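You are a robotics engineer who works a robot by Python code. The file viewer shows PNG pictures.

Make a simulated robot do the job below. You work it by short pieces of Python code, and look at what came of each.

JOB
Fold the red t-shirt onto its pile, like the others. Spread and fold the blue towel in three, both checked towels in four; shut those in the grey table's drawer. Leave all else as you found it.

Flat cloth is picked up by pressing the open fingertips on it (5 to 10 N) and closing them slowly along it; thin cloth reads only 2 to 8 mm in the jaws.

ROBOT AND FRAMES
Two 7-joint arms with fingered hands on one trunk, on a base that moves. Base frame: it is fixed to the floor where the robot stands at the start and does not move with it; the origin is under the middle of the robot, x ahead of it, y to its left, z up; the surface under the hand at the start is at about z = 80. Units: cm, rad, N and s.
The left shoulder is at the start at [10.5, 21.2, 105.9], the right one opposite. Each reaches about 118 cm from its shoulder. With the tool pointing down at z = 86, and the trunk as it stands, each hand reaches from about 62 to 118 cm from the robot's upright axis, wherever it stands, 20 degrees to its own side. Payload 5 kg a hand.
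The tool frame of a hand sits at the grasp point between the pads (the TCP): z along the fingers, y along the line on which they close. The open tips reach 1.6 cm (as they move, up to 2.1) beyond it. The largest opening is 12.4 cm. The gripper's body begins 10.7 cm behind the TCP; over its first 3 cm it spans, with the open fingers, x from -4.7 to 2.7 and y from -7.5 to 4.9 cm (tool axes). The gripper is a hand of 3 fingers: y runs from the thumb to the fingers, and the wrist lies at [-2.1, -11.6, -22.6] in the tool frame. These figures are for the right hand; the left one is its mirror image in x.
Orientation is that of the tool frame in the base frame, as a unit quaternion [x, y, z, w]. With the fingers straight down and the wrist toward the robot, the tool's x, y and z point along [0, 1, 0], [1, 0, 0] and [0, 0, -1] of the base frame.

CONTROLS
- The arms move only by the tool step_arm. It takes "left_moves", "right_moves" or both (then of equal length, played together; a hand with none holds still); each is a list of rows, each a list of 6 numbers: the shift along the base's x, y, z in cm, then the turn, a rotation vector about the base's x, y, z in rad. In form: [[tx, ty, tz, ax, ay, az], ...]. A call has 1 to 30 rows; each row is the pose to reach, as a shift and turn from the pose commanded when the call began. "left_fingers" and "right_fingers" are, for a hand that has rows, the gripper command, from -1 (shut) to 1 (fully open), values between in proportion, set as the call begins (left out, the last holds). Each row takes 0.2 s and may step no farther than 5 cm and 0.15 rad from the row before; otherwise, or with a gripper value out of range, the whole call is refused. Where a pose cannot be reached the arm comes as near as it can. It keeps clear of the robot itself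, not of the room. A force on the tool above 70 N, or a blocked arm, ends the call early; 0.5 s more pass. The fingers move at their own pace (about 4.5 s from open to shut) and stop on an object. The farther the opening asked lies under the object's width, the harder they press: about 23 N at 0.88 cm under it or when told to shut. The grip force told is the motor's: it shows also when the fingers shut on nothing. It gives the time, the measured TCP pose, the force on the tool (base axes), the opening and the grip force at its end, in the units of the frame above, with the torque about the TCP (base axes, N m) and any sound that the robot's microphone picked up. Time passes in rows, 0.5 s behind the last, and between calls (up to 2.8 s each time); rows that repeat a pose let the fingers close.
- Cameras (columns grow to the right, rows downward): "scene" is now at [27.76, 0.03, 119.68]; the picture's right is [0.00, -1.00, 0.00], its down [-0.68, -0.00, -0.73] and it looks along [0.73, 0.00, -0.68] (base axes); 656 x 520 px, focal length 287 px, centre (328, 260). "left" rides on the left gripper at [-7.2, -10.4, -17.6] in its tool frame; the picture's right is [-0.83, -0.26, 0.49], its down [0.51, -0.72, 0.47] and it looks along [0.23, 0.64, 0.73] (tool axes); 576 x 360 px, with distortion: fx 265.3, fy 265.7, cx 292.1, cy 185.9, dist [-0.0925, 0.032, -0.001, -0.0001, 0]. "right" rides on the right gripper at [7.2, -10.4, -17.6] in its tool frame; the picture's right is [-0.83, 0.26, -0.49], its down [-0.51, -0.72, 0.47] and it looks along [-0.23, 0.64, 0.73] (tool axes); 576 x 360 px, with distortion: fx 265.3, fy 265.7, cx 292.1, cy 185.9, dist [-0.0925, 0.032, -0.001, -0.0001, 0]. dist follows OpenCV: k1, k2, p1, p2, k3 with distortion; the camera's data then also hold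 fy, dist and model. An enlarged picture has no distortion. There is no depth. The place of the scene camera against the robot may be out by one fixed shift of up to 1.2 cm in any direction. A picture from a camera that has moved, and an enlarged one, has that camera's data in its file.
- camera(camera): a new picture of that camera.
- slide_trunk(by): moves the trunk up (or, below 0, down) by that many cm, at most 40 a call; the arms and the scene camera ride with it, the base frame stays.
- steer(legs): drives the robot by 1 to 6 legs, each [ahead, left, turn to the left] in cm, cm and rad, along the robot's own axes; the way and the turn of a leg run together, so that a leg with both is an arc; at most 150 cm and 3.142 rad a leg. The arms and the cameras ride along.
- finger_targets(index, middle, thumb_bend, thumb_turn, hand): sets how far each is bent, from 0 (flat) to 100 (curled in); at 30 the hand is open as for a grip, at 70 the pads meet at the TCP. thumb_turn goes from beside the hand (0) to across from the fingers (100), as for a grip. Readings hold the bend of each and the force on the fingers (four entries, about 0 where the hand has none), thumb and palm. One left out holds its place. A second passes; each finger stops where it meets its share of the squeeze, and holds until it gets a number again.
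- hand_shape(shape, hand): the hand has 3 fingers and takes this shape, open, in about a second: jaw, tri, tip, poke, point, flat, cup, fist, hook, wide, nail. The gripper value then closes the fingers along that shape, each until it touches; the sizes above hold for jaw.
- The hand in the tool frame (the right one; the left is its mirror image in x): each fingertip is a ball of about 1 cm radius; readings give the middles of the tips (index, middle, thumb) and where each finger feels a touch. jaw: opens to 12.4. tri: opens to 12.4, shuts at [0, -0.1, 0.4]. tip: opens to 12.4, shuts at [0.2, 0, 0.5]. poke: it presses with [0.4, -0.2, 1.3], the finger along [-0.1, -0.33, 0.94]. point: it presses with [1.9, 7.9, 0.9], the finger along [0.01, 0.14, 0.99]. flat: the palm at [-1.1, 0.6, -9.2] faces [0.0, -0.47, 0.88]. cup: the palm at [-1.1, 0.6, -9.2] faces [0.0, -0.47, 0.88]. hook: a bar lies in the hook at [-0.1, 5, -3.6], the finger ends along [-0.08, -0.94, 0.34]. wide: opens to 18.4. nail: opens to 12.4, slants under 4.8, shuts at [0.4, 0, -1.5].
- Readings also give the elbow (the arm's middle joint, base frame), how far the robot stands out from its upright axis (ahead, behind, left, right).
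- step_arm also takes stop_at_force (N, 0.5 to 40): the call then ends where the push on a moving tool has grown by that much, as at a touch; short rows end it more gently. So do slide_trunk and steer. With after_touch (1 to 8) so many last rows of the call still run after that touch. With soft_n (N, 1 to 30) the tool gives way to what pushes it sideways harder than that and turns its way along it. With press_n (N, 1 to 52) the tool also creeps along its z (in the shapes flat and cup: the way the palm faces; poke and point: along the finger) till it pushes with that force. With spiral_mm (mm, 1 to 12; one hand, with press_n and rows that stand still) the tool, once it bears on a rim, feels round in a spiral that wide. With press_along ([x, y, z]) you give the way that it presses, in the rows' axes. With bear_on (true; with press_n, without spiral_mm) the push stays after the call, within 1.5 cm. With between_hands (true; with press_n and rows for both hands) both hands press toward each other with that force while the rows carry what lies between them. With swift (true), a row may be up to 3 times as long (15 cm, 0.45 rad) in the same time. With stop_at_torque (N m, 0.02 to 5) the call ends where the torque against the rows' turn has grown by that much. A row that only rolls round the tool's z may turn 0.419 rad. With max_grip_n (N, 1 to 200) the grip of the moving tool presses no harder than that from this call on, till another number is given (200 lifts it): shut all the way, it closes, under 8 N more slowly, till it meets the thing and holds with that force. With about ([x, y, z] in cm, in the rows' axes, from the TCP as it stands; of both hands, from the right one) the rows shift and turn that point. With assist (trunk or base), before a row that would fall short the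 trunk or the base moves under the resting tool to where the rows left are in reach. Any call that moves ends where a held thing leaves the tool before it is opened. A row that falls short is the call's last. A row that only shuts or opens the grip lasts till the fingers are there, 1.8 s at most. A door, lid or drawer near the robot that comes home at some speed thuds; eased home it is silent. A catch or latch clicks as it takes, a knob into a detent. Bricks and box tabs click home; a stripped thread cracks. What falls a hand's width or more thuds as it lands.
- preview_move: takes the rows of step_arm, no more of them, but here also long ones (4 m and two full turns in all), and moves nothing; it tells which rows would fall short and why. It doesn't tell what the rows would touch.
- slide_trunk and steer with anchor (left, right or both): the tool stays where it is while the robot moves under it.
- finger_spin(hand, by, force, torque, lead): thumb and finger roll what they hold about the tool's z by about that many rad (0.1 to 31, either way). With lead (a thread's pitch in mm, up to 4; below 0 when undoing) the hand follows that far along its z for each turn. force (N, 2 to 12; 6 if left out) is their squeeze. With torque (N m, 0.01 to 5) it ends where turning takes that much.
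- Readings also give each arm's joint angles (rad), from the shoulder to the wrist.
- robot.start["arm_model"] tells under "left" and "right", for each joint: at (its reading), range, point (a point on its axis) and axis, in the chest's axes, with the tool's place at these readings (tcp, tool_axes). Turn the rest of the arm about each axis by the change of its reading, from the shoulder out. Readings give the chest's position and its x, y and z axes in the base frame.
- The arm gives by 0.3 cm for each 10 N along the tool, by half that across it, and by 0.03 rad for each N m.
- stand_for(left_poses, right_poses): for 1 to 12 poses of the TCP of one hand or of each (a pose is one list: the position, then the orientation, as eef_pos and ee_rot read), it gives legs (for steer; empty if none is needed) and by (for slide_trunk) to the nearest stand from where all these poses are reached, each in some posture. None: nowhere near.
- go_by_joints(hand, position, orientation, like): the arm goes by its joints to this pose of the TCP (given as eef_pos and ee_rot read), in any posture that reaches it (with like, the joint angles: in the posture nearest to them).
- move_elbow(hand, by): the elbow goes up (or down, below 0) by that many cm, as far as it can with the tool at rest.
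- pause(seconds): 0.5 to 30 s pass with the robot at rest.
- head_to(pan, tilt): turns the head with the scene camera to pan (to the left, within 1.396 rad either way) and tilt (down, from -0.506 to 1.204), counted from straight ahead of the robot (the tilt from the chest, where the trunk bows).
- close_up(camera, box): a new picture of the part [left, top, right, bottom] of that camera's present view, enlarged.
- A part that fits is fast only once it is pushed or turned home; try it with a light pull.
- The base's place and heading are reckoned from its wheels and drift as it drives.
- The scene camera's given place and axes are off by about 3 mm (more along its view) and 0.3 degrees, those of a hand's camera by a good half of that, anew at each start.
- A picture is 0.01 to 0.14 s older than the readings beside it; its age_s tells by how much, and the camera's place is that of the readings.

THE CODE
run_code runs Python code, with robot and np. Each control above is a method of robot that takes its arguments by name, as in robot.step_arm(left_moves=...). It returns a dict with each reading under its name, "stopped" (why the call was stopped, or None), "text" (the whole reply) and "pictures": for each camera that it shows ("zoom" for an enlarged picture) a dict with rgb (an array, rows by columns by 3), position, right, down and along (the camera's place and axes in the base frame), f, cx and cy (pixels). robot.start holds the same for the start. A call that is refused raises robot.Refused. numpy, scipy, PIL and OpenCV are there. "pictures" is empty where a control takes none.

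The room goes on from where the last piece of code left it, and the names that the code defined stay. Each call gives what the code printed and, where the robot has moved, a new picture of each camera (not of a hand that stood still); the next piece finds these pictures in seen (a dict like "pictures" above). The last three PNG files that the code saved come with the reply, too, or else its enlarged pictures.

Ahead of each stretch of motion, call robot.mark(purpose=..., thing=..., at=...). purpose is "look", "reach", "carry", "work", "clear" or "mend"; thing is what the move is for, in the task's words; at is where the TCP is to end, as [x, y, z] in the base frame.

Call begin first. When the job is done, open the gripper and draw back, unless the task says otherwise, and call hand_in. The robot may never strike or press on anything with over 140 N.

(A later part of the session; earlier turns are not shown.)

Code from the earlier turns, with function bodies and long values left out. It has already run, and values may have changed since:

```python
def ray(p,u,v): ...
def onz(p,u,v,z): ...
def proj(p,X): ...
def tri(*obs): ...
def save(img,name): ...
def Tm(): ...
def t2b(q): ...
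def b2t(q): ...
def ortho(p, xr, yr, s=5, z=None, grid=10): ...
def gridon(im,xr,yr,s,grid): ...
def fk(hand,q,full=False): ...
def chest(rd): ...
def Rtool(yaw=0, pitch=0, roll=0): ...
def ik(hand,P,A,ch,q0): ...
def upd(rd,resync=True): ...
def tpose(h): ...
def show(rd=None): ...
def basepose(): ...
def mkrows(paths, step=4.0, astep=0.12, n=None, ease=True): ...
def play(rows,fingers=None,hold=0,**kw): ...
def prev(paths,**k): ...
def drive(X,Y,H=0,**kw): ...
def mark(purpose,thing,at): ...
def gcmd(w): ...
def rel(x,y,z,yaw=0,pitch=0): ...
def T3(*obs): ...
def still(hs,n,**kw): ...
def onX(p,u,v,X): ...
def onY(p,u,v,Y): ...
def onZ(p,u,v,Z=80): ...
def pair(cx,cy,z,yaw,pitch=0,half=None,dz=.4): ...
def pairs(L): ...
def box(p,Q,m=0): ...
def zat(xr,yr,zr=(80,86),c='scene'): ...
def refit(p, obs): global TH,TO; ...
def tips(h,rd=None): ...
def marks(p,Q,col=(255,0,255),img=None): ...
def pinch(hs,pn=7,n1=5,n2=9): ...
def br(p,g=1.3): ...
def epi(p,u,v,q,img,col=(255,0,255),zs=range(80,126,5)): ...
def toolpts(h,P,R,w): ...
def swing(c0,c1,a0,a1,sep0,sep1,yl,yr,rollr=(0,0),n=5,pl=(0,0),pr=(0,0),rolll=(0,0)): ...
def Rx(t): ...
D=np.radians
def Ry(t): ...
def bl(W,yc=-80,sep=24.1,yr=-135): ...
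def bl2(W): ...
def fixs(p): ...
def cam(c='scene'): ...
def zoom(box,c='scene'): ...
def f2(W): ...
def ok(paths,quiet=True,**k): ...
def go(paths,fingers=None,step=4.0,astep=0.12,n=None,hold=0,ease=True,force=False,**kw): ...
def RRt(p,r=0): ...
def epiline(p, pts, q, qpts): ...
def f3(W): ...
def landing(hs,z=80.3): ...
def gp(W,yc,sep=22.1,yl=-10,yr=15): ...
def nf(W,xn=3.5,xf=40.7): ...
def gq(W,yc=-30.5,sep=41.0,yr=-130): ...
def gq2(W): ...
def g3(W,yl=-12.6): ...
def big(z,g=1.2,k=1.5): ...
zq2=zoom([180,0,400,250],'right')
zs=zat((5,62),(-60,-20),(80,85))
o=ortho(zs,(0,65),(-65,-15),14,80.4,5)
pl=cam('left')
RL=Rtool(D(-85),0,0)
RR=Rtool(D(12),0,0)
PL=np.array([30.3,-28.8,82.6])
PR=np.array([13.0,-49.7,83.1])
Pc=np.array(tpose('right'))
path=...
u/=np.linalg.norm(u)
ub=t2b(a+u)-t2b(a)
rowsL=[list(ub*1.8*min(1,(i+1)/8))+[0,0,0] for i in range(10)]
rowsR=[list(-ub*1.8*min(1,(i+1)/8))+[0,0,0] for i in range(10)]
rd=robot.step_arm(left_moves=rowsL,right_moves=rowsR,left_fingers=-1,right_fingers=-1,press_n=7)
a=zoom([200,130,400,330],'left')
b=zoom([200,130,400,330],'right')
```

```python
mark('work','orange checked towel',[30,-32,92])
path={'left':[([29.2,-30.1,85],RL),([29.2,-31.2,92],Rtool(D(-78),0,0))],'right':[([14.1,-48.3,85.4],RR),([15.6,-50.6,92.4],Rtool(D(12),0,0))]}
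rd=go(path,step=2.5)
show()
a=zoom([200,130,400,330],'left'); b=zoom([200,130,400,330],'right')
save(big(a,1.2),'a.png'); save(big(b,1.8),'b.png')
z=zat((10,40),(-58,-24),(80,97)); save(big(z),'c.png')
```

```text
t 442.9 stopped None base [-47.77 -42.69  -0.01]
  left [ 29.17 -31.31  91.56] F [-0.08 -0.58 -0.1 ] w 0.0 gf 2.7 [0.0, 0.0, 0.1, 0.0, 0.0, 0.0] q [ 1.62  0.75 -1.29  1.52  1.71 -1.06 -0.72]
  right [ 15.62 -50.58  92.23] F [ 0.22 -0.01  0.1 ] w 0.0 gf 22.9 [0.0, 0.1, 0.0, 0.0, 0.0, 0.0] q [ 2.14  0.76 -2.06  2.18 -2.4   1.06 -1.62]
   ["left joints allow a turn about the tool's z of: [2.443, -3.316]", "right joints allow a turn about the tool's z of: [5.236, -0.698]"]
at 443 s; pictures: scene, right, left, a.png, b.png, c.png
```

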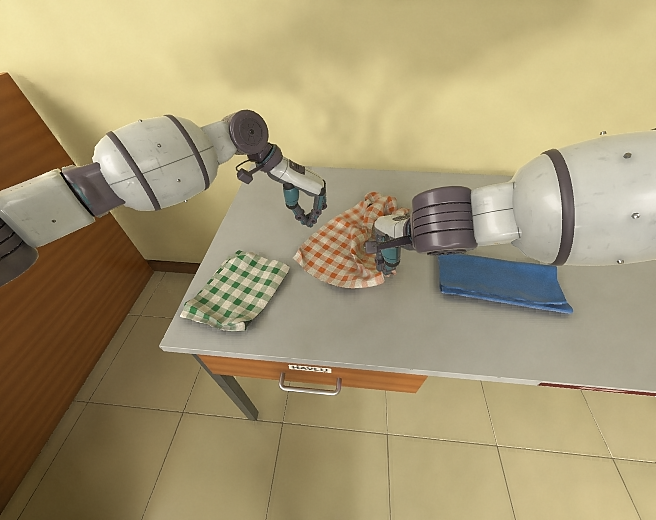

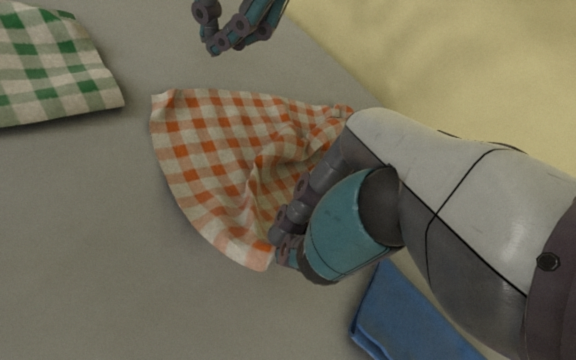

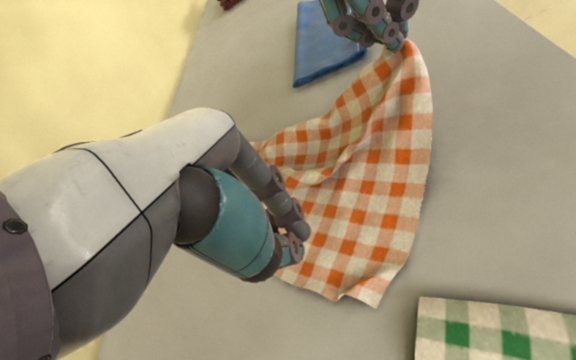

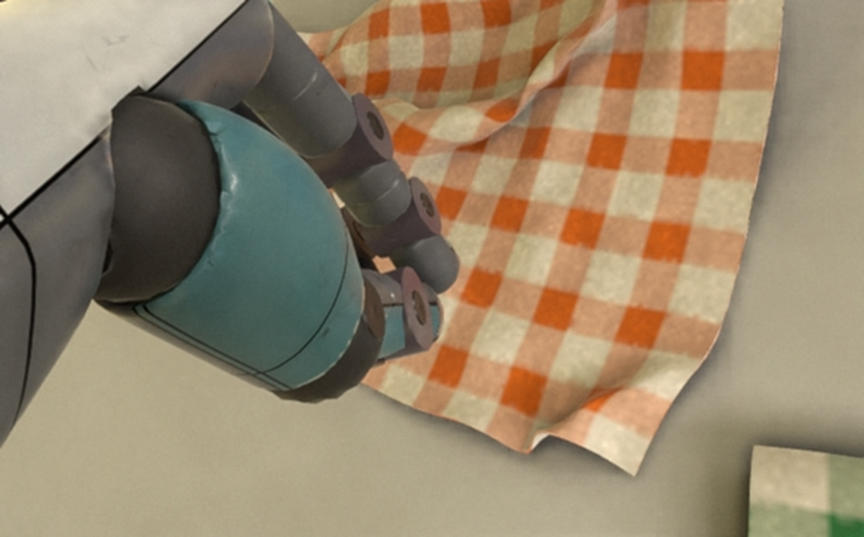

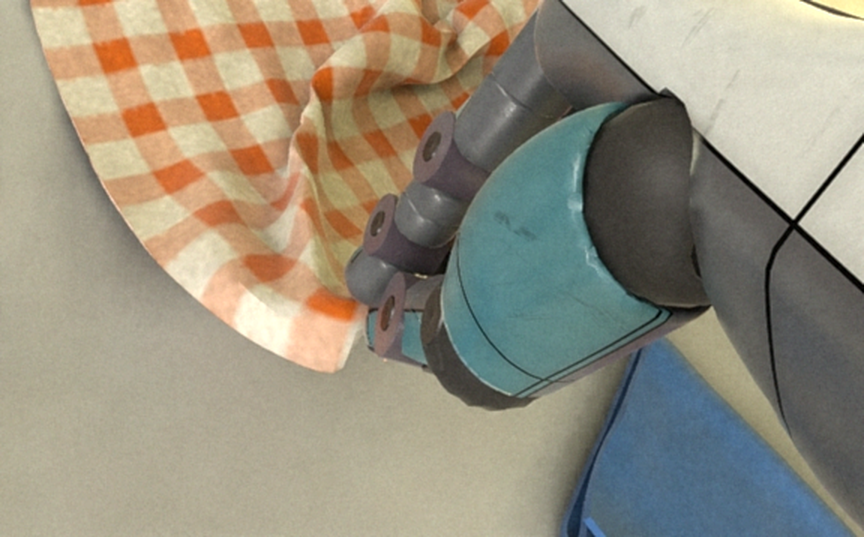

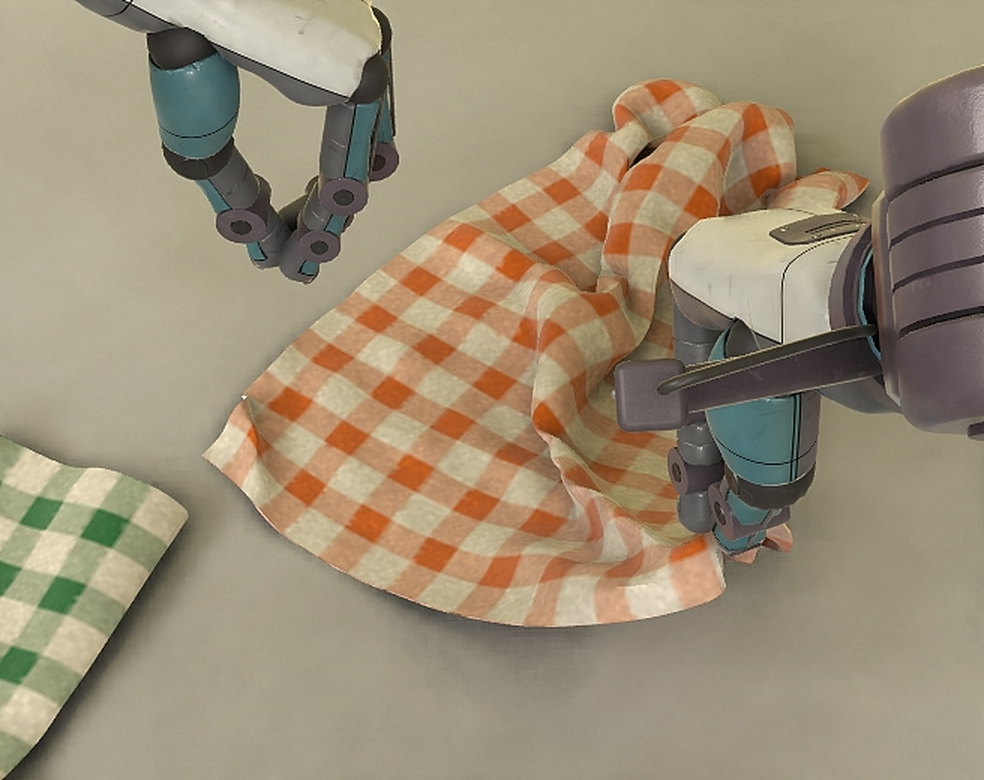

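```python
print('C3',T3((z,204/1.5,456/1.5),(a,636/1.5,475/1.5)))
print('ridge hem',T3((z,245/1.5,398/1.5),(a,545/1.5,436/1.5)))
print('cell',T3((z,290/1.5,405/1.5),(a,524/1.5,390/1.5)))
print('cell2',T3((z,305/1.5,487/1.5),(a,640/1.5,326/1.5)))
print('cell3',T3((z,345/1.5,438/1.5),(a,556/1.5,308/1.5)))
o=ortho(a,(18,42),(-44,-20),30,80.4,2); save(o,'a.png')
```

```text
C3 (array([ 25.83, -26.87,  80.24]), array([0.13, 0.13]))
ridge hem (array([ 28.61, -28.57,  81.69]), array([0.09, 0.09]))
cell (array([ 29.47, -30.73,  80.55]), array([0.15, 0.15]))
cell2 (array([ 24.13, -32.19,  80.42]), array([0.14, 0.14]))
cell3 (array([ 27.34, -33.8 ,  80.65]), array([0.14, 0.14]))
at 443 s; pictures: a.png
```

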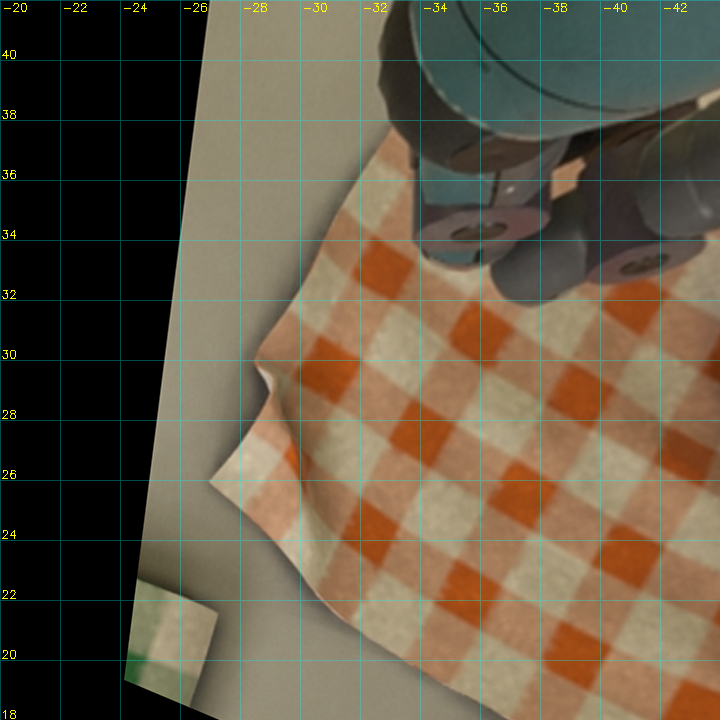

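```python
RL=Rtool(D(-80),0.03,0); PL=np.array([26.65,-31.7,82.4])
mark('mend','orange checked towel',PL)
path={'left':[([27.2,-31.6,88],RL),(PL,RL)],'right':[([16,-50,90.5],RR),([16.3,-49.6,89],RR)]}
rd=go(path,fingers={'left':gcmd(5.5)},n=11)
show()
rd=still(['left'],6,press_n=8)
show(); print(tips('left'))
a=zoom([200,130,400,330],'left'); save(big(a,1.2),'a.png')
```

```text
t 445.6 stopped None base [-47.77 -42.69  -0.01]
  left [ 26.66 -31.89  82.  ] F [ 0.11 -0.5   0.1 ] w 5.54 gf 0.1 [0.0, 0.0, 0.0, 0.0, 0.0, 0.1] q [ 1.48  0.74 -1.3   1.51  1.7  -0.95 -0.83]
  right [ 16.34 -49.61  88.81] F [-0.05 -0.13  0.3 ] w 0.0 gf 23.1 [0.0, 0.1, 0.0, 0.1, 0.0, 0.1] q [ 2.08  0.72 -2.06  2.13 -2.47  1.05 -1.59]
   ["left joints allow a turn about the tool's z of: [2.443, -3.316]", "right joints allow a turn about the tool's z of: [5.236, -0.873]"]
t 447.0 stopped None base [-47.77 -42.69  -0.01]
  left [ 26.65 -31.88  81.61] F [0.28 0.12 9.1 ] w 5.47 gf 0.0 [0.0, 0.0, 0.1, 0.0, 8.6, 0.1] q [ 1.48  0.74 -1.3   1.51  1.69 -0.95 -0.83]
  right [ 16.28 -49.64  88.8 ] F [-0.01 -0.22  0.4 ] w 0.0 gf 22.8 [0.0, 0.0, 0.0, 0.0, 0.0, 0.0] q [ 2.08  0.72 -2.06  2.13 -2.47  1.05 -1.59]
   ["left joints allow a turn about the tool's z of: [2.443, -3.316]"]
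[[ 26.56 -35.79  81.23]
 [ 28.9  -35.23  81.26]
 [ 26.06 -28.16  81.11]]
at 447 s; pictures: scene, right, left, a.png
```

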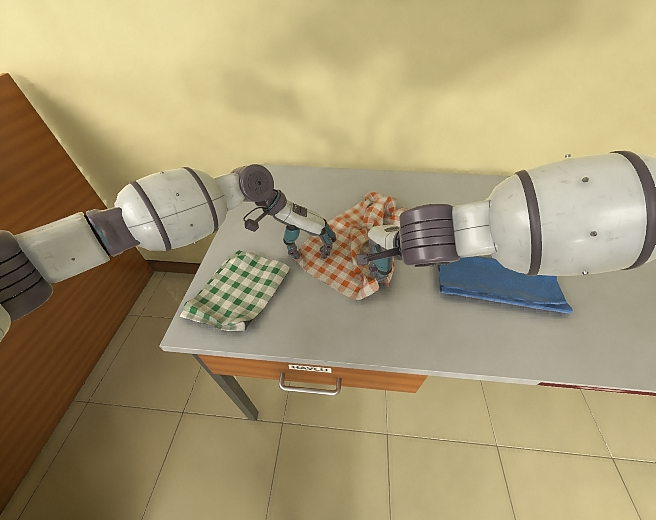

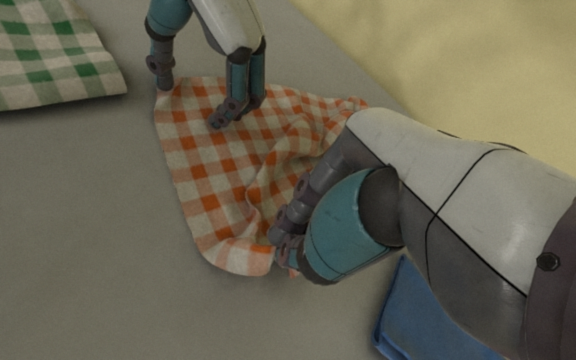

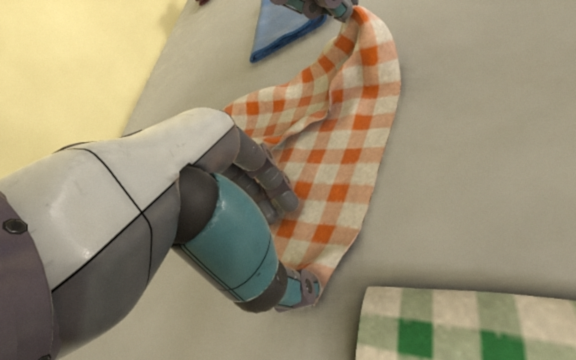

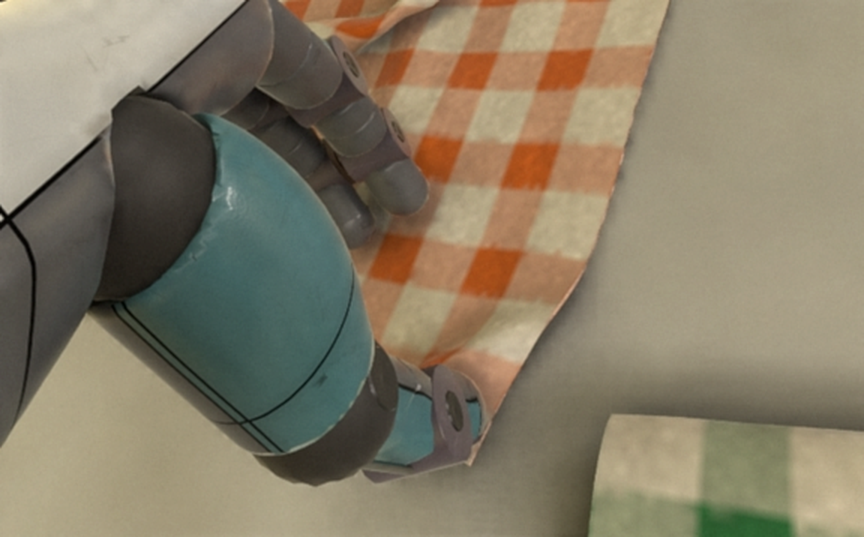

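```python
RL=Rtool(D(-80),0.010,0)
Pl=np.array(tpose('left'))
rd=go({'left':[(Pl,RL)]},n=3,press_n=8)
show()
rd=still(['left'],12,fingers={'left':-1},press_n=8)
show(); print(tips('left'))
a=zoom([200,130,400,330],'left'); save(big(a,1.2),'a.png')
z=zat((20,34),(-40,-24),(80,86)); save(big(z),'c.png')
```

```text
t 448.2 stopped None base [-47.77 -42.69  -0.01]
  left [ 26.67 -31.89  81.49] F [-0.35  0.06  4.5 ] w 5.54 gf 0.2 [0.0, 0.0, 0.1, 0.0, 2.9, 0.0] q [ 1.49  0.74 -1.31  1.51  1.68 -0.96 -0.82]
  right [ 16.32 -49.63  88.8 ] F [ 0.17 -0.14  0.4 ] w 0.0 gf 22.7 [0.1, 0.0, 0.1, 0.0, 0.0, 0.0] q [ 2.08  0.72 -2.06  2.13 -2.47  1.05 -1.59]
   ["left joints allow a turn about the tool's z of: [2.443, -3.316]"]
Traceback (most recent call last):
  File "code147", line 5, in <module>
    rd=still(['left'],12,fingers={'left':-1},press_n=8)
  File "code13", line 10, in still
    return upd(robot.step_arm(**a,**kw))
               ~~~~~~~~~~~~~~^^^^^^^^^^
Refused: {"left": -1} is not a number from -1 to 1
at 448 s; pictures: scene
```

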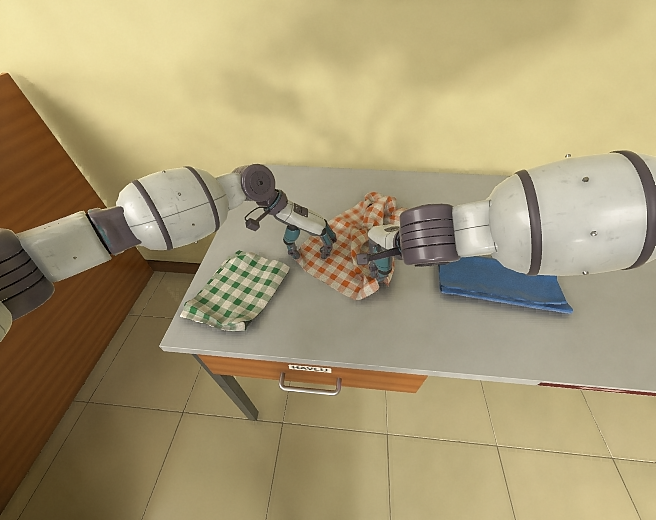

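```python
rd=still(['left'],2,press_n=8); show()
rd=still(['left'],12,fingers=-1,press_n=8)
show(); print(tips('left'))
a=zoom([200,130,400,330],'left'); save(big(a,1.2),'a.png')
z=zat((20,34),(-40,-24),(80,86)); save(big(z),'c.png')
```

```text
t 448.9 stopped None base [-47.77 -42.69  -0.01]
  left [ 26.66 -31.87  81.51] F [-0.53 -0.78  8.1 ] w 5.52 gf 0.1 [0.0, 0.1, 0.0, 0.0, 8.0, 0.1] q [ 1.48  0.74 -1.31  1.51  1.68 -0.96 -0.83]
  right [ 16.28 -49.65  88.83] F [ 0.04 -0.09  0.4 ] w 0.0 gf 23.0 [0.0, 0.1, 0.1, 0.1, 0.1, 0.0] q [ 2.08  0.72 -2.06  2.13 -2.47  1.05 -1.59]
   ["left joints allow a turn about the tool's z of: [2.443, -3.316]"]
t 454.8 stopped None base [-47.77 -42.69  -0.01]
  left [ 26.59 -31.93  81.52] F [-1.27 -0.34  9.1 ] w 0.0 gf 23.0 [0.0, 0.0, 0.0, 0.1, 0.0, 0.0] q [ 1.48  0.74 -1.3   1.51  1.68 -0.96 -0.83]
  right [ 16.28 -49.64  88.85] F [ 0.04 -0.09  0.2 ] w 0.0 gf 23.4 [0.1, 0.0, 0.1, 0.1, 0.1, 0.1] q [ 2.08  0.72 -2.06  2.13 -2.47  1.05 -1.59]
   ["left joints allow a turn about the tool's z of: [2.443, -3.316]"]
[[ 26.01 -32.44  80.98]
 [ 28.05 -31.56  81.21]
 [ 26.68 -31.35  81.13]]
at 455 s; pictures: scene, left, a.png, c.png
```

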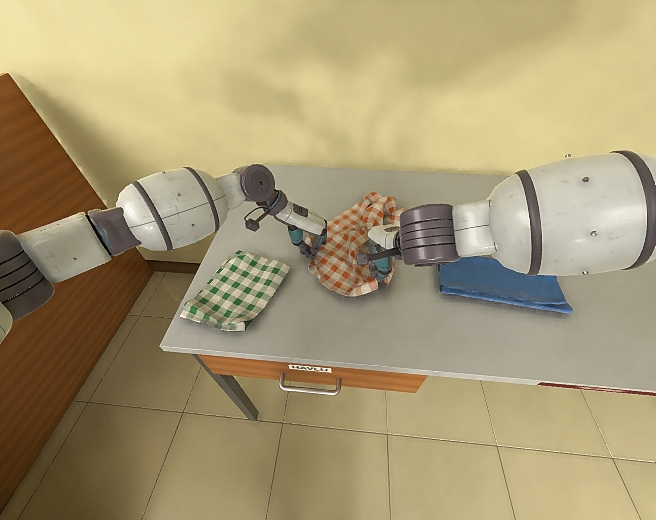

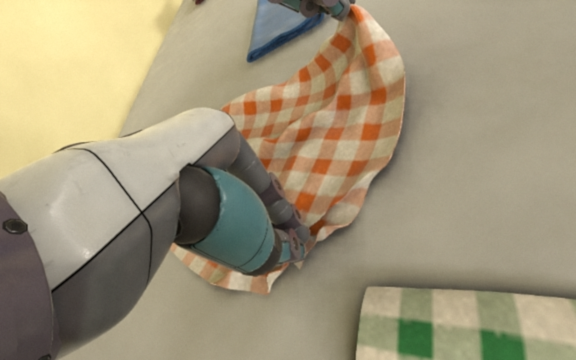

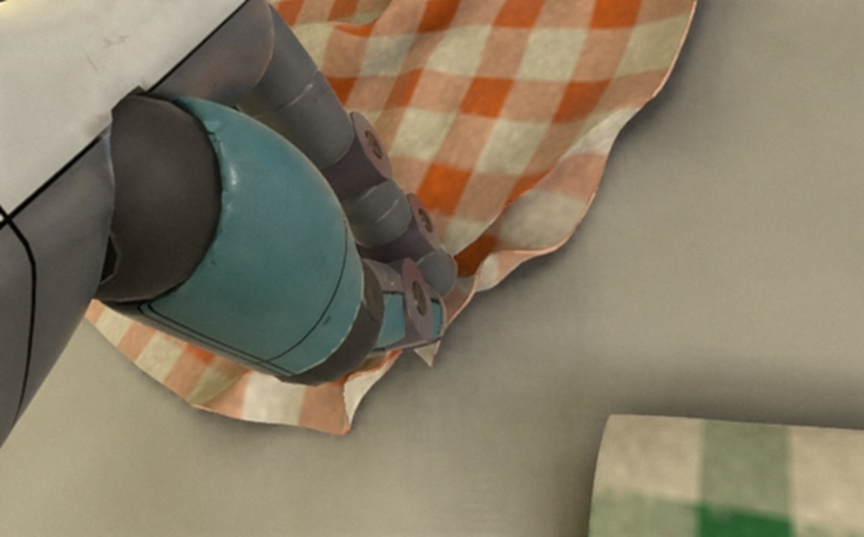

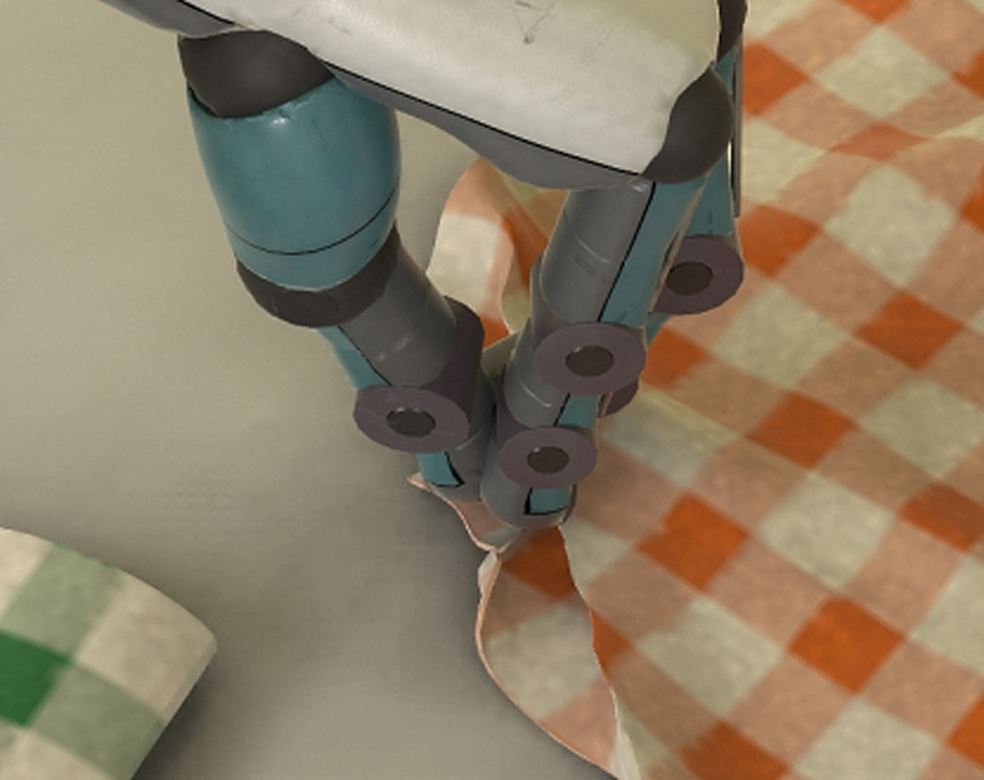

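```python
def pair(c,yaw,d,yl,yr,pitch=0,dz=0.4,roll=0):
    n=np.array([-np.sin(D(yaw)),np.cos(D(yaw)),0]); c=np.array(c,float)
    Rp=Rtool(D(yaw),pitch,0)@Rtool(D(yaw),0,0).T
    return (c+n*d/2,Rp@Rtool(D(yl),0,-roll)),(c-n*d/2+[0,0,dz],Rp@Rtool(D(yr),0,roll))
def pp(lst): return {'left':[a for a,b in lst],'right':[b for a,b in lst]}
p1={'left':[([26.6,-31.9,85],RL),pair([23,-42,96],-26,22,-72,12)[0]],'right':[([16.6,-49.8,90],RR),pair([23,-42,96],-26,22,-72,12)[1]]}
w2=[pair([30,-44.5,112],-12,23,-58,16,0.1),pair([38,-46,131],0,23,-45,20,0.25)]
full={h:p1[h]+pp(w2)[h] for h in p1}
print(ok(full))
for X in (42,46,50):
    print(X,ok({h:full[h]+pp([pair([X,-46,128],0,23,-45,20,0.25)])[h] for h in p1},quiet=True))
```

```text
True
42 True
46 True
50 True
at 455 s; pictures: scene
```

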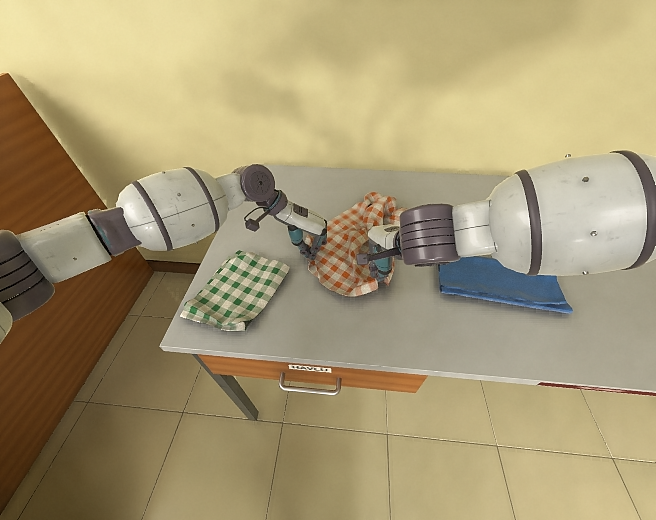

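```python
mark('work','orange checked towel',[48,-46,131])
w2=[pair([33,-44.5,113],-12,23,-58,16,0.1),pair([48,-46,131],0,23,-45,20,0.25)]
print(ok({h:p1[h]+pp(w2)[h] for h in p1}))
rd=go(p1,step=2.5); show()
if rd['left_finger_force']>18 and rd['right_finger_force']>18:
    rd=go(pp(w2),step=3.2); show()
z=zat((40,56),(-70,-22),(78,136)); save(big(z),'c.png')
```

```text
True
t 456.7 stopped None base [-47.77 -42.69  -0.01]
  left [ 27.81 -32.05  95.55] F [ 0.   -0.76 -0.6 ] w 0.0 gf 3.1 [0.1, 0.0, 0.0, 0.0, 0.0, 0.0] q [ 1.64  0.78 -1.28  1.63  1.63 -1.05 -0.5 ]
  right [ 18.21 -51.86  96.37] F [-0.2 -0.3 -0.4] w 0.0 gf 22.6 [0.0, 0.0, 0.1, 0.1, 0.0, 0.0] q [ 2.2   0.78 -2.04  2.14 -2.29  1.03 -1.72]
   ["left joints allow a turn about the tool's z of: [2.618, -3.142]", "right joints allow a turn about the tool's z of: [5.236, -0.698]"]
at 457 s; pictures: scene, right, left, c.png
```

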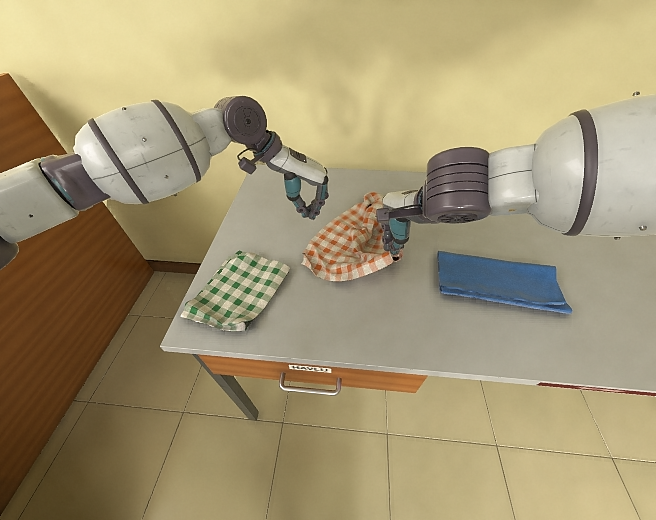

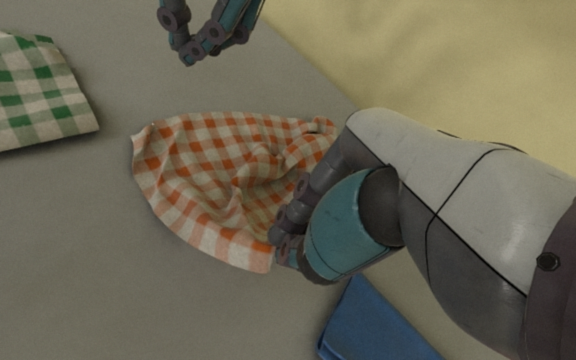

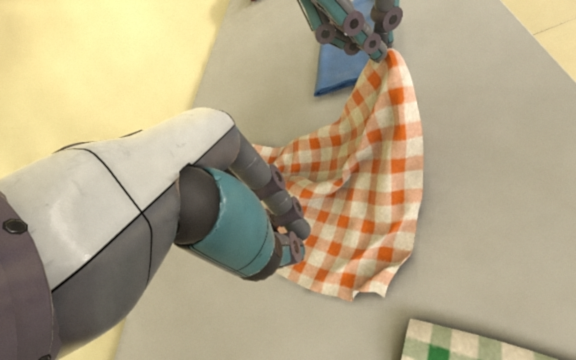

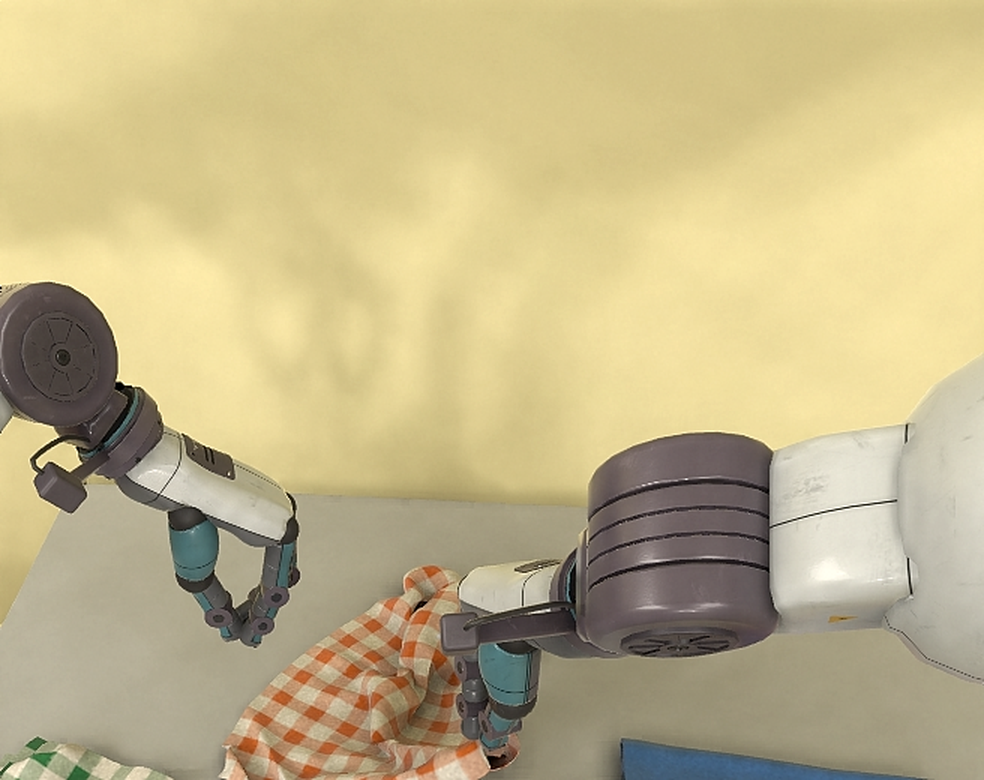

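```python
for h in ('left','right'):
    print(h,rd[h+'_fingertips'],rd[h+'_bend'],rd[h+'_finger forces'],rd[h+'_finger_force'],rd[h+'_grip_width'])
print(rd['text'][-900:])
z=zat((16,36),(-42,-22),(80,86)); save(big(z),'a.png')
a=zoom([250,180,450,330],'left'); save(big(a,1.2),'b.png')
z3=zat((14,24),(-58,-46),(90,100)); save(big(z3),'c.png')
```

```text
left [[-0.89, 0.58, 0.55], [1.65, 0.49, 0.53], [0.07, -0.64, 0.31]] [70.0, 71.0, 70.0, 100.0] [0.1, 0.0, 0.0, 0.0, 0.0, 0.0] 3.1 0.0
right [[1.01, 0.16, 0.52], [-1.54, 0.43, 0.39], [-0.26, -0.88, 0.38]] [71.0, 71.0, 71.0, 100.0] [0.0, 0.0, 0.1, 0.1, 0.0, 0.0] 22.6 0.0
pos: [94.24, -16.62, 96.37]
right_ee_rot: [0.775, 0.632, -0.001, 0.001]
right_ft_force: [-0.3, -0.2, -0.4]
right_torque: [0.04, -0.03, 0.03]
right_grip_width: 0.0
right_finger_force: 22.6
right_shape: jaw
right_bend: [71.0, 71.0, 71.0, 100.0]
right_finger forces: [0.0, 0.0, 0.1, 0.1, 0.0, 0.0]
right_fingertips: [[1.01, 0.16, 0.52], [-1.54, 0.43, 0.39], [-0.26, -0.88, 0.38]]
right_joint angles: [2.203, 0.778, -2.037, 2.143, -2.293, 1.028, -1.721]
right_elbow: [54.39, -47.01, 134.0]
left joints allow a turn about the tool's z of: [2.618, -3.142]
right joints allow a turn about the tool's z of: [5.236, -0.698]
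trunk travel left (down, up): [-46.7, 9.7]
robot x, y, heading: [37.4, 18.12, -0.421]
stands out: [81.0, 26.0, 62.0, 62.0]
chest position: [41.38, 16.24, 128.54]
chest axes: [[0.836, -0.3733, -0.4021], [0.4078, 0.9131, 0.0001], [0.3671, -0.1641, 0.9156]]
head pan, tilt: [0.099, 0.848]
at 457 s; pictures: a.png, b.png, c.png
```

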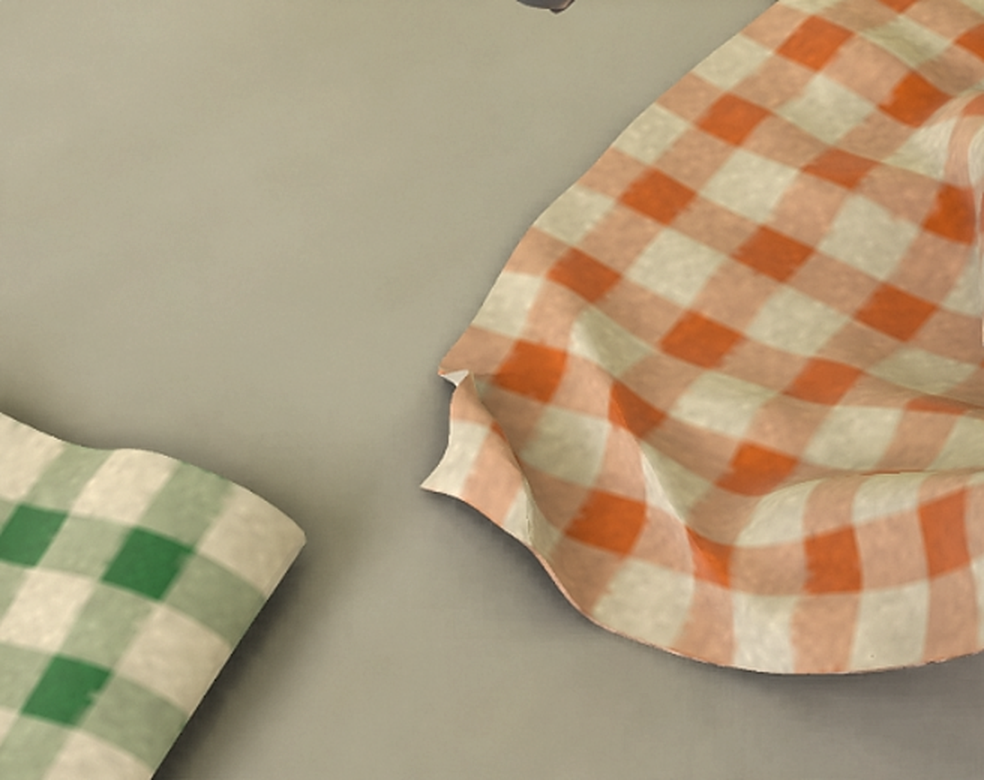

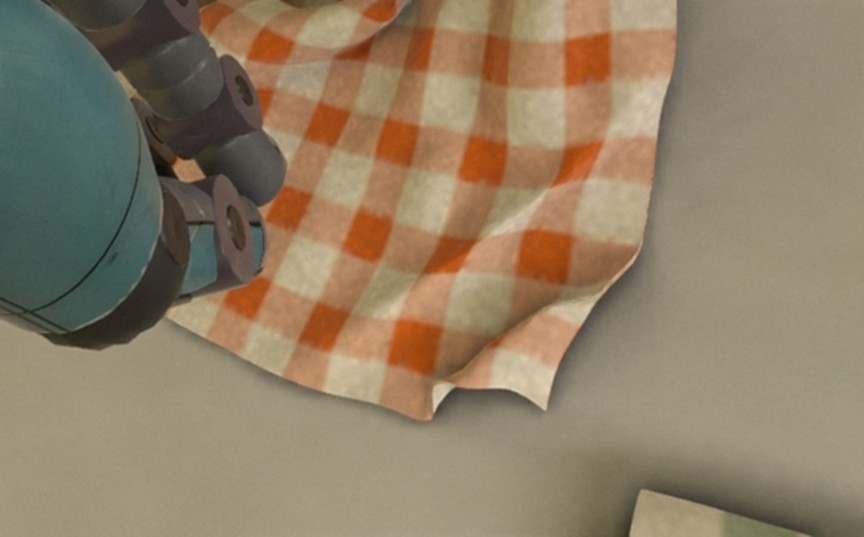

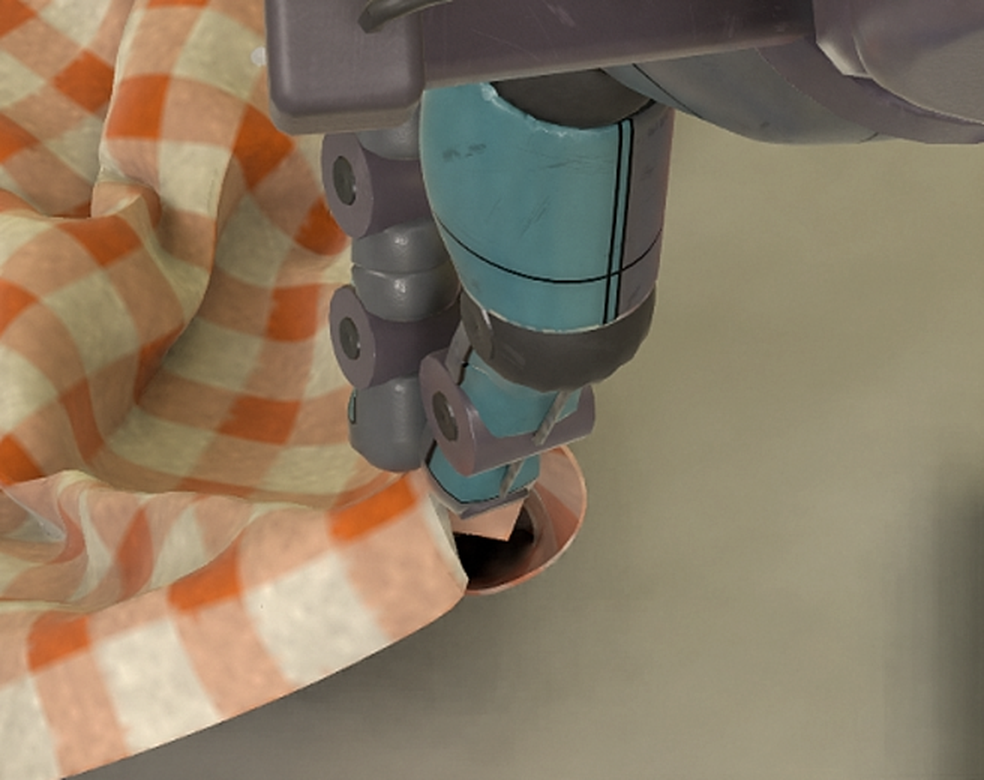

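```python
print('C3',T3((z,421/1.5,487/1.5),(a,547/1.5,410/1.5)))
print('ridge hem',T3((z,468/1.5,372/1.5),(a,440/1.5,383/1.5)))
print('cell',T3((z,530/1.5,370/1.5),(a,415/1.5,345/1.5)))
print('cell2',T3((z,608/1.5,522/1.5),(a,545/1.5,255/1.5)))
print('cell3',T3((z,636/1.5,410/1.5),(a,450/1.5,255/1.5)))
print('cell4',T3((z,700/1.5,338/1.5),(a,366/1.5,236/1.5)))
print('cell5',T3((z,755/1.5,470/1.5),(a,484/1.5,160/1.5)))
print('cell6',T3((z,832/1.5,562/1.5),(a,587/1.5,58/1.5)))
print('cell7',T3((z,710/1.5,558/1.5),(a,578/1.5,163/1.5)))
o=ortho(a,(16,40),(-46,-22),30,80.6,2); save(o,'a.png')
print(rd['left_torque'],rd['left_ft_force'])
```

```text
C3 (array([ 23.89, -29.45,  80.31]), array([0.12, 0.12]))
ridge hem (array([ 26.98, -30.32,  81.5 ]), array([0.14, 0.14]))
cell (array([ 27.97, -31.81,  80.67]), array([0.15, 0.15]))
cell2 (array([ 23.03, -34.43,  80.47]), array([0.12, 0.12]))
cell3 (array([ 26.23, -34.76,  81.2 ]), array([0.04, 0.04]))
cell4 (array([ 29.57, -36.15,  80.59]), array([0.08, 0.08]))
cell5 (array([ 24.47, -38.05,  81.21]), array([0.09, 0.09]))
cell6 (array([ 20.01, -40.25,  83.15]), array([0.07, 0.07]))
cell7 (array([ 21.22, -37.18,  81.49]), array([0.08, 0.08]))
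[0.09, -0.04, 0.01] [-0.3, -0.7, -0.6]
at 457 s; pictures: a.png
```

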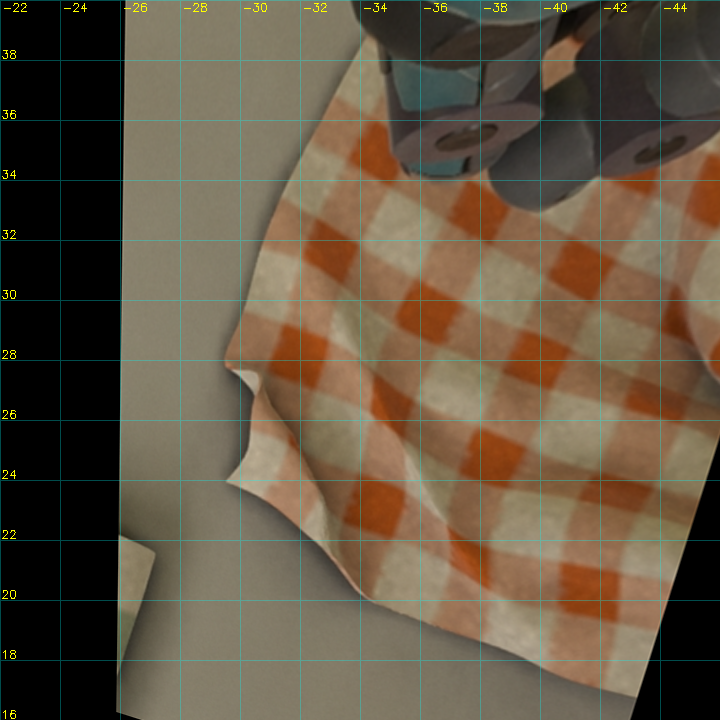

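```python
RL=Rtool(D(-62),0.0,0); PL=np.array([26.9,-35.0,82.9])
mark('mend','orange checked towel',PL)
path={'left':[([27.1,-34.3,89],RL),(PL,RL)],'right':[([18.4,-51.2,92.5],RR),([18.5,-50.5,89.4],RR)]}
rd=go(path,fingers={'left':gcmd(7)},n=13)
show(); T0=np.array(rd['left_torque']); print(T0,rd['left_fingertips'])
rd=still(['left'],7,press_n=8)
show(); print(tips('left'))
def bal(h,T0):
    from scipy.spatial.transform import Rotation as Ro
    R=Ro.from_quat(rd[h+'_ee_rot']).as_matrix()
    print(h,'torque in tool',np.round(R.T@(np.array(rd[h+'_torque'])-T0),3),'F tool',np.round(R.T@np.array(rd[h+'_ft_force']),2))
bal('left',T0)
a=zoom([200,130,400,350],'left'); save(big(a,1.2),'a.png')
z=zat((20,34),(-44,-26),(80,86)); save(big(z),'c.png')
```

```text
t 459.9 stopped None base [-47.77 -42.69  -0.01]
  left [ 26.92 -34.9   82.38] F [ 0.07 -0.41  0.3 ] w 6.91 gf 0.0 [0.1, 0.0, 0.0, 0.0, 0.0, 0.1] q [ 1.5   0.74 -1.36  1.63  1.37 -0.84 -0.27]
  right [ 18.58 -50.43  89.3 ] F [ 0.17 -0.14  0.3 ] w 0.0 gf 23.2 [0.0, 0.0, 0.0, 0.0, 0.0, 0.1] q [ 2.09  0.73 -2.06  2.09 -2.43  1.   -1.64]
   ["left joints allow a turn about the tool's z of: [2.793, -2.967]", "right joints allow a turn about the tool's z of: [5.236, -0.698]"]
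[ 0.09 -0.03  0.  ] [[-0.79, 4.41, 0.43], [1.47, 4.39, 0.56], [-0.03, -4.67, 0.25]]
t 461.9 stopped None base [-47.77 -42.69  -0.01]
  left [ 26.94 -34.94  81.45] F [-0.47  0.34  8.7 ] w 7.2 gf 0.0 [2.1, 0.4, 0.0, 0.1, 0.0, 0.0] q [ 1.49  0.73 -1.36  1.61  1.36 -0.84 -0.27]
  right [ 18.52 -50.43  89.35] F [ 0.08 -0.18  0.2 ] w 0.0 gf 23.2 [0.1, 0.0, 0.0, 0.0, 0.0, 0.1] q [ 2.09  0.73 -2.06  2.09 -2.43  1.   -1.64]
   ["left joints allow a turn about the tool's z of: [2.793, -2.269]"]
[[ 28.24 -39.27  80.88]
 [ 30.49 -38.25  80.97]
 [ 24.77 -30.92  80.99]]
left torque in tool [ 0.16  0.01 -0.07] F tool [-0.24 -0.58 -8.7 ]
at 462 s; pictures: scene, right, left, a.png, c.png
```

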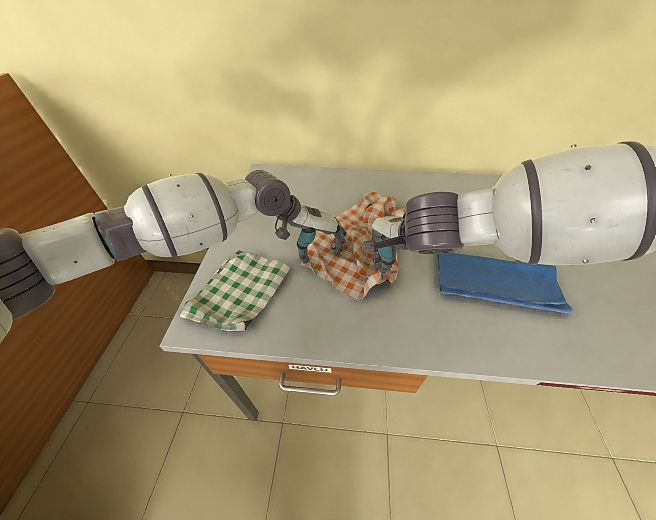

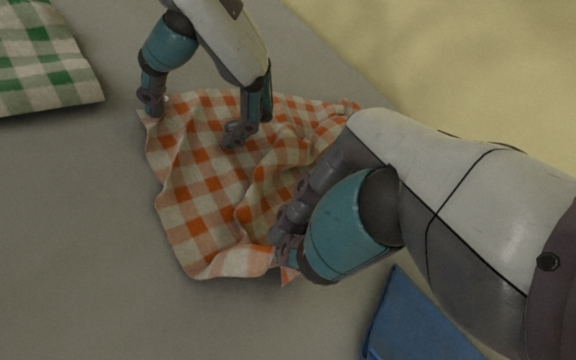

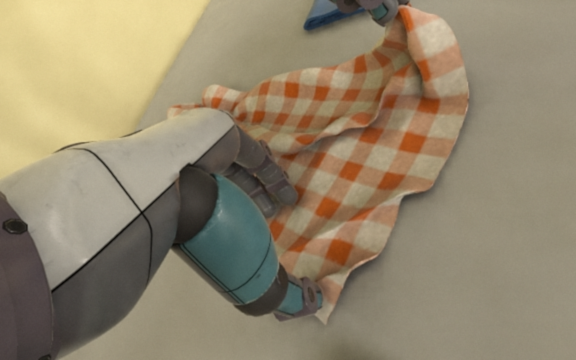

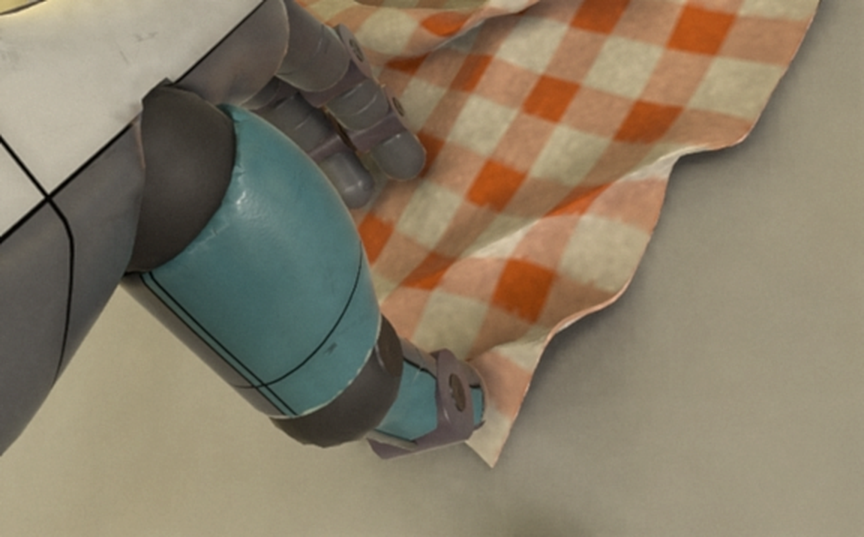

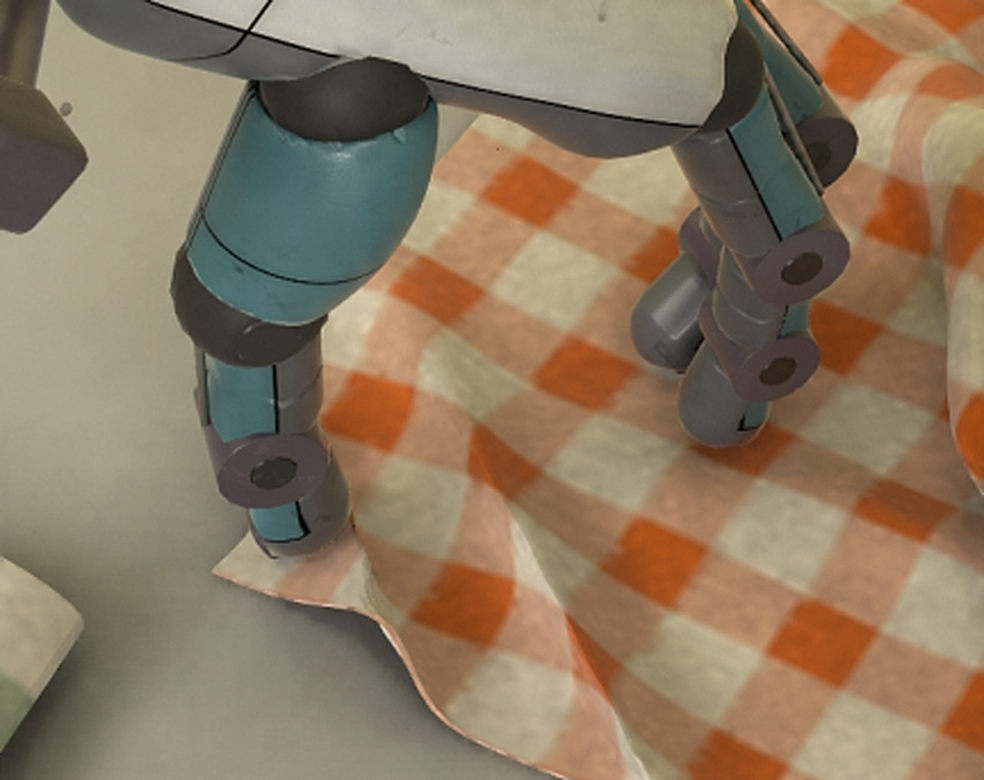

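```python
rd=still(['left'],15,fingers=-1,press_n=8)
show(); print(rd['left_fingertips'],rd['left_bend']); bal('left',T0)
a=zoom([200,130,400,350],'left'); save(big(a,1.2),'a.png')
z=zat((20,34),(-44,-26),(80,86)); save(big(z),'c.png')
```

```text
t 468.3 stopped None base [-47.77 -42.69  -0.01]
  left [ 26.92 -34.91  81.43] F [-1.8   0.63  7.5 ] w 0.0 gf 22.7 [0.0, 0.1, 0.1, 0.0, 0.9, 0.0] q [ 1.49  0.73 -1.36  1.61  1.36 -0.84 -0.27]
  right [ 18.5  -50.44  89.38] F [0.31 0.03 0.3 ] w 0.0 gf 22.8 [0.1, 0.0, 0.1, 0.0, 0.1, 0.1] q [ 2.09  0.73 -2.06  2.09 -2.43  1.   -1.64]
   ["left joints allow a turn about the tool's z of: [2.793, -2.269]"]
[[-0.83, 0.14, 0.36], [1.57, 0.12, 0.42], [-0.01, -1.77, 0.3]] [71.0, 72.0, 65.0, 100.0]
left torque in tool [ 0.12 -0.03 -0.02] F tool [-1.27 -1.47 -7.49]
at 468 s; pictures: scene, left, a.png, c.png
```

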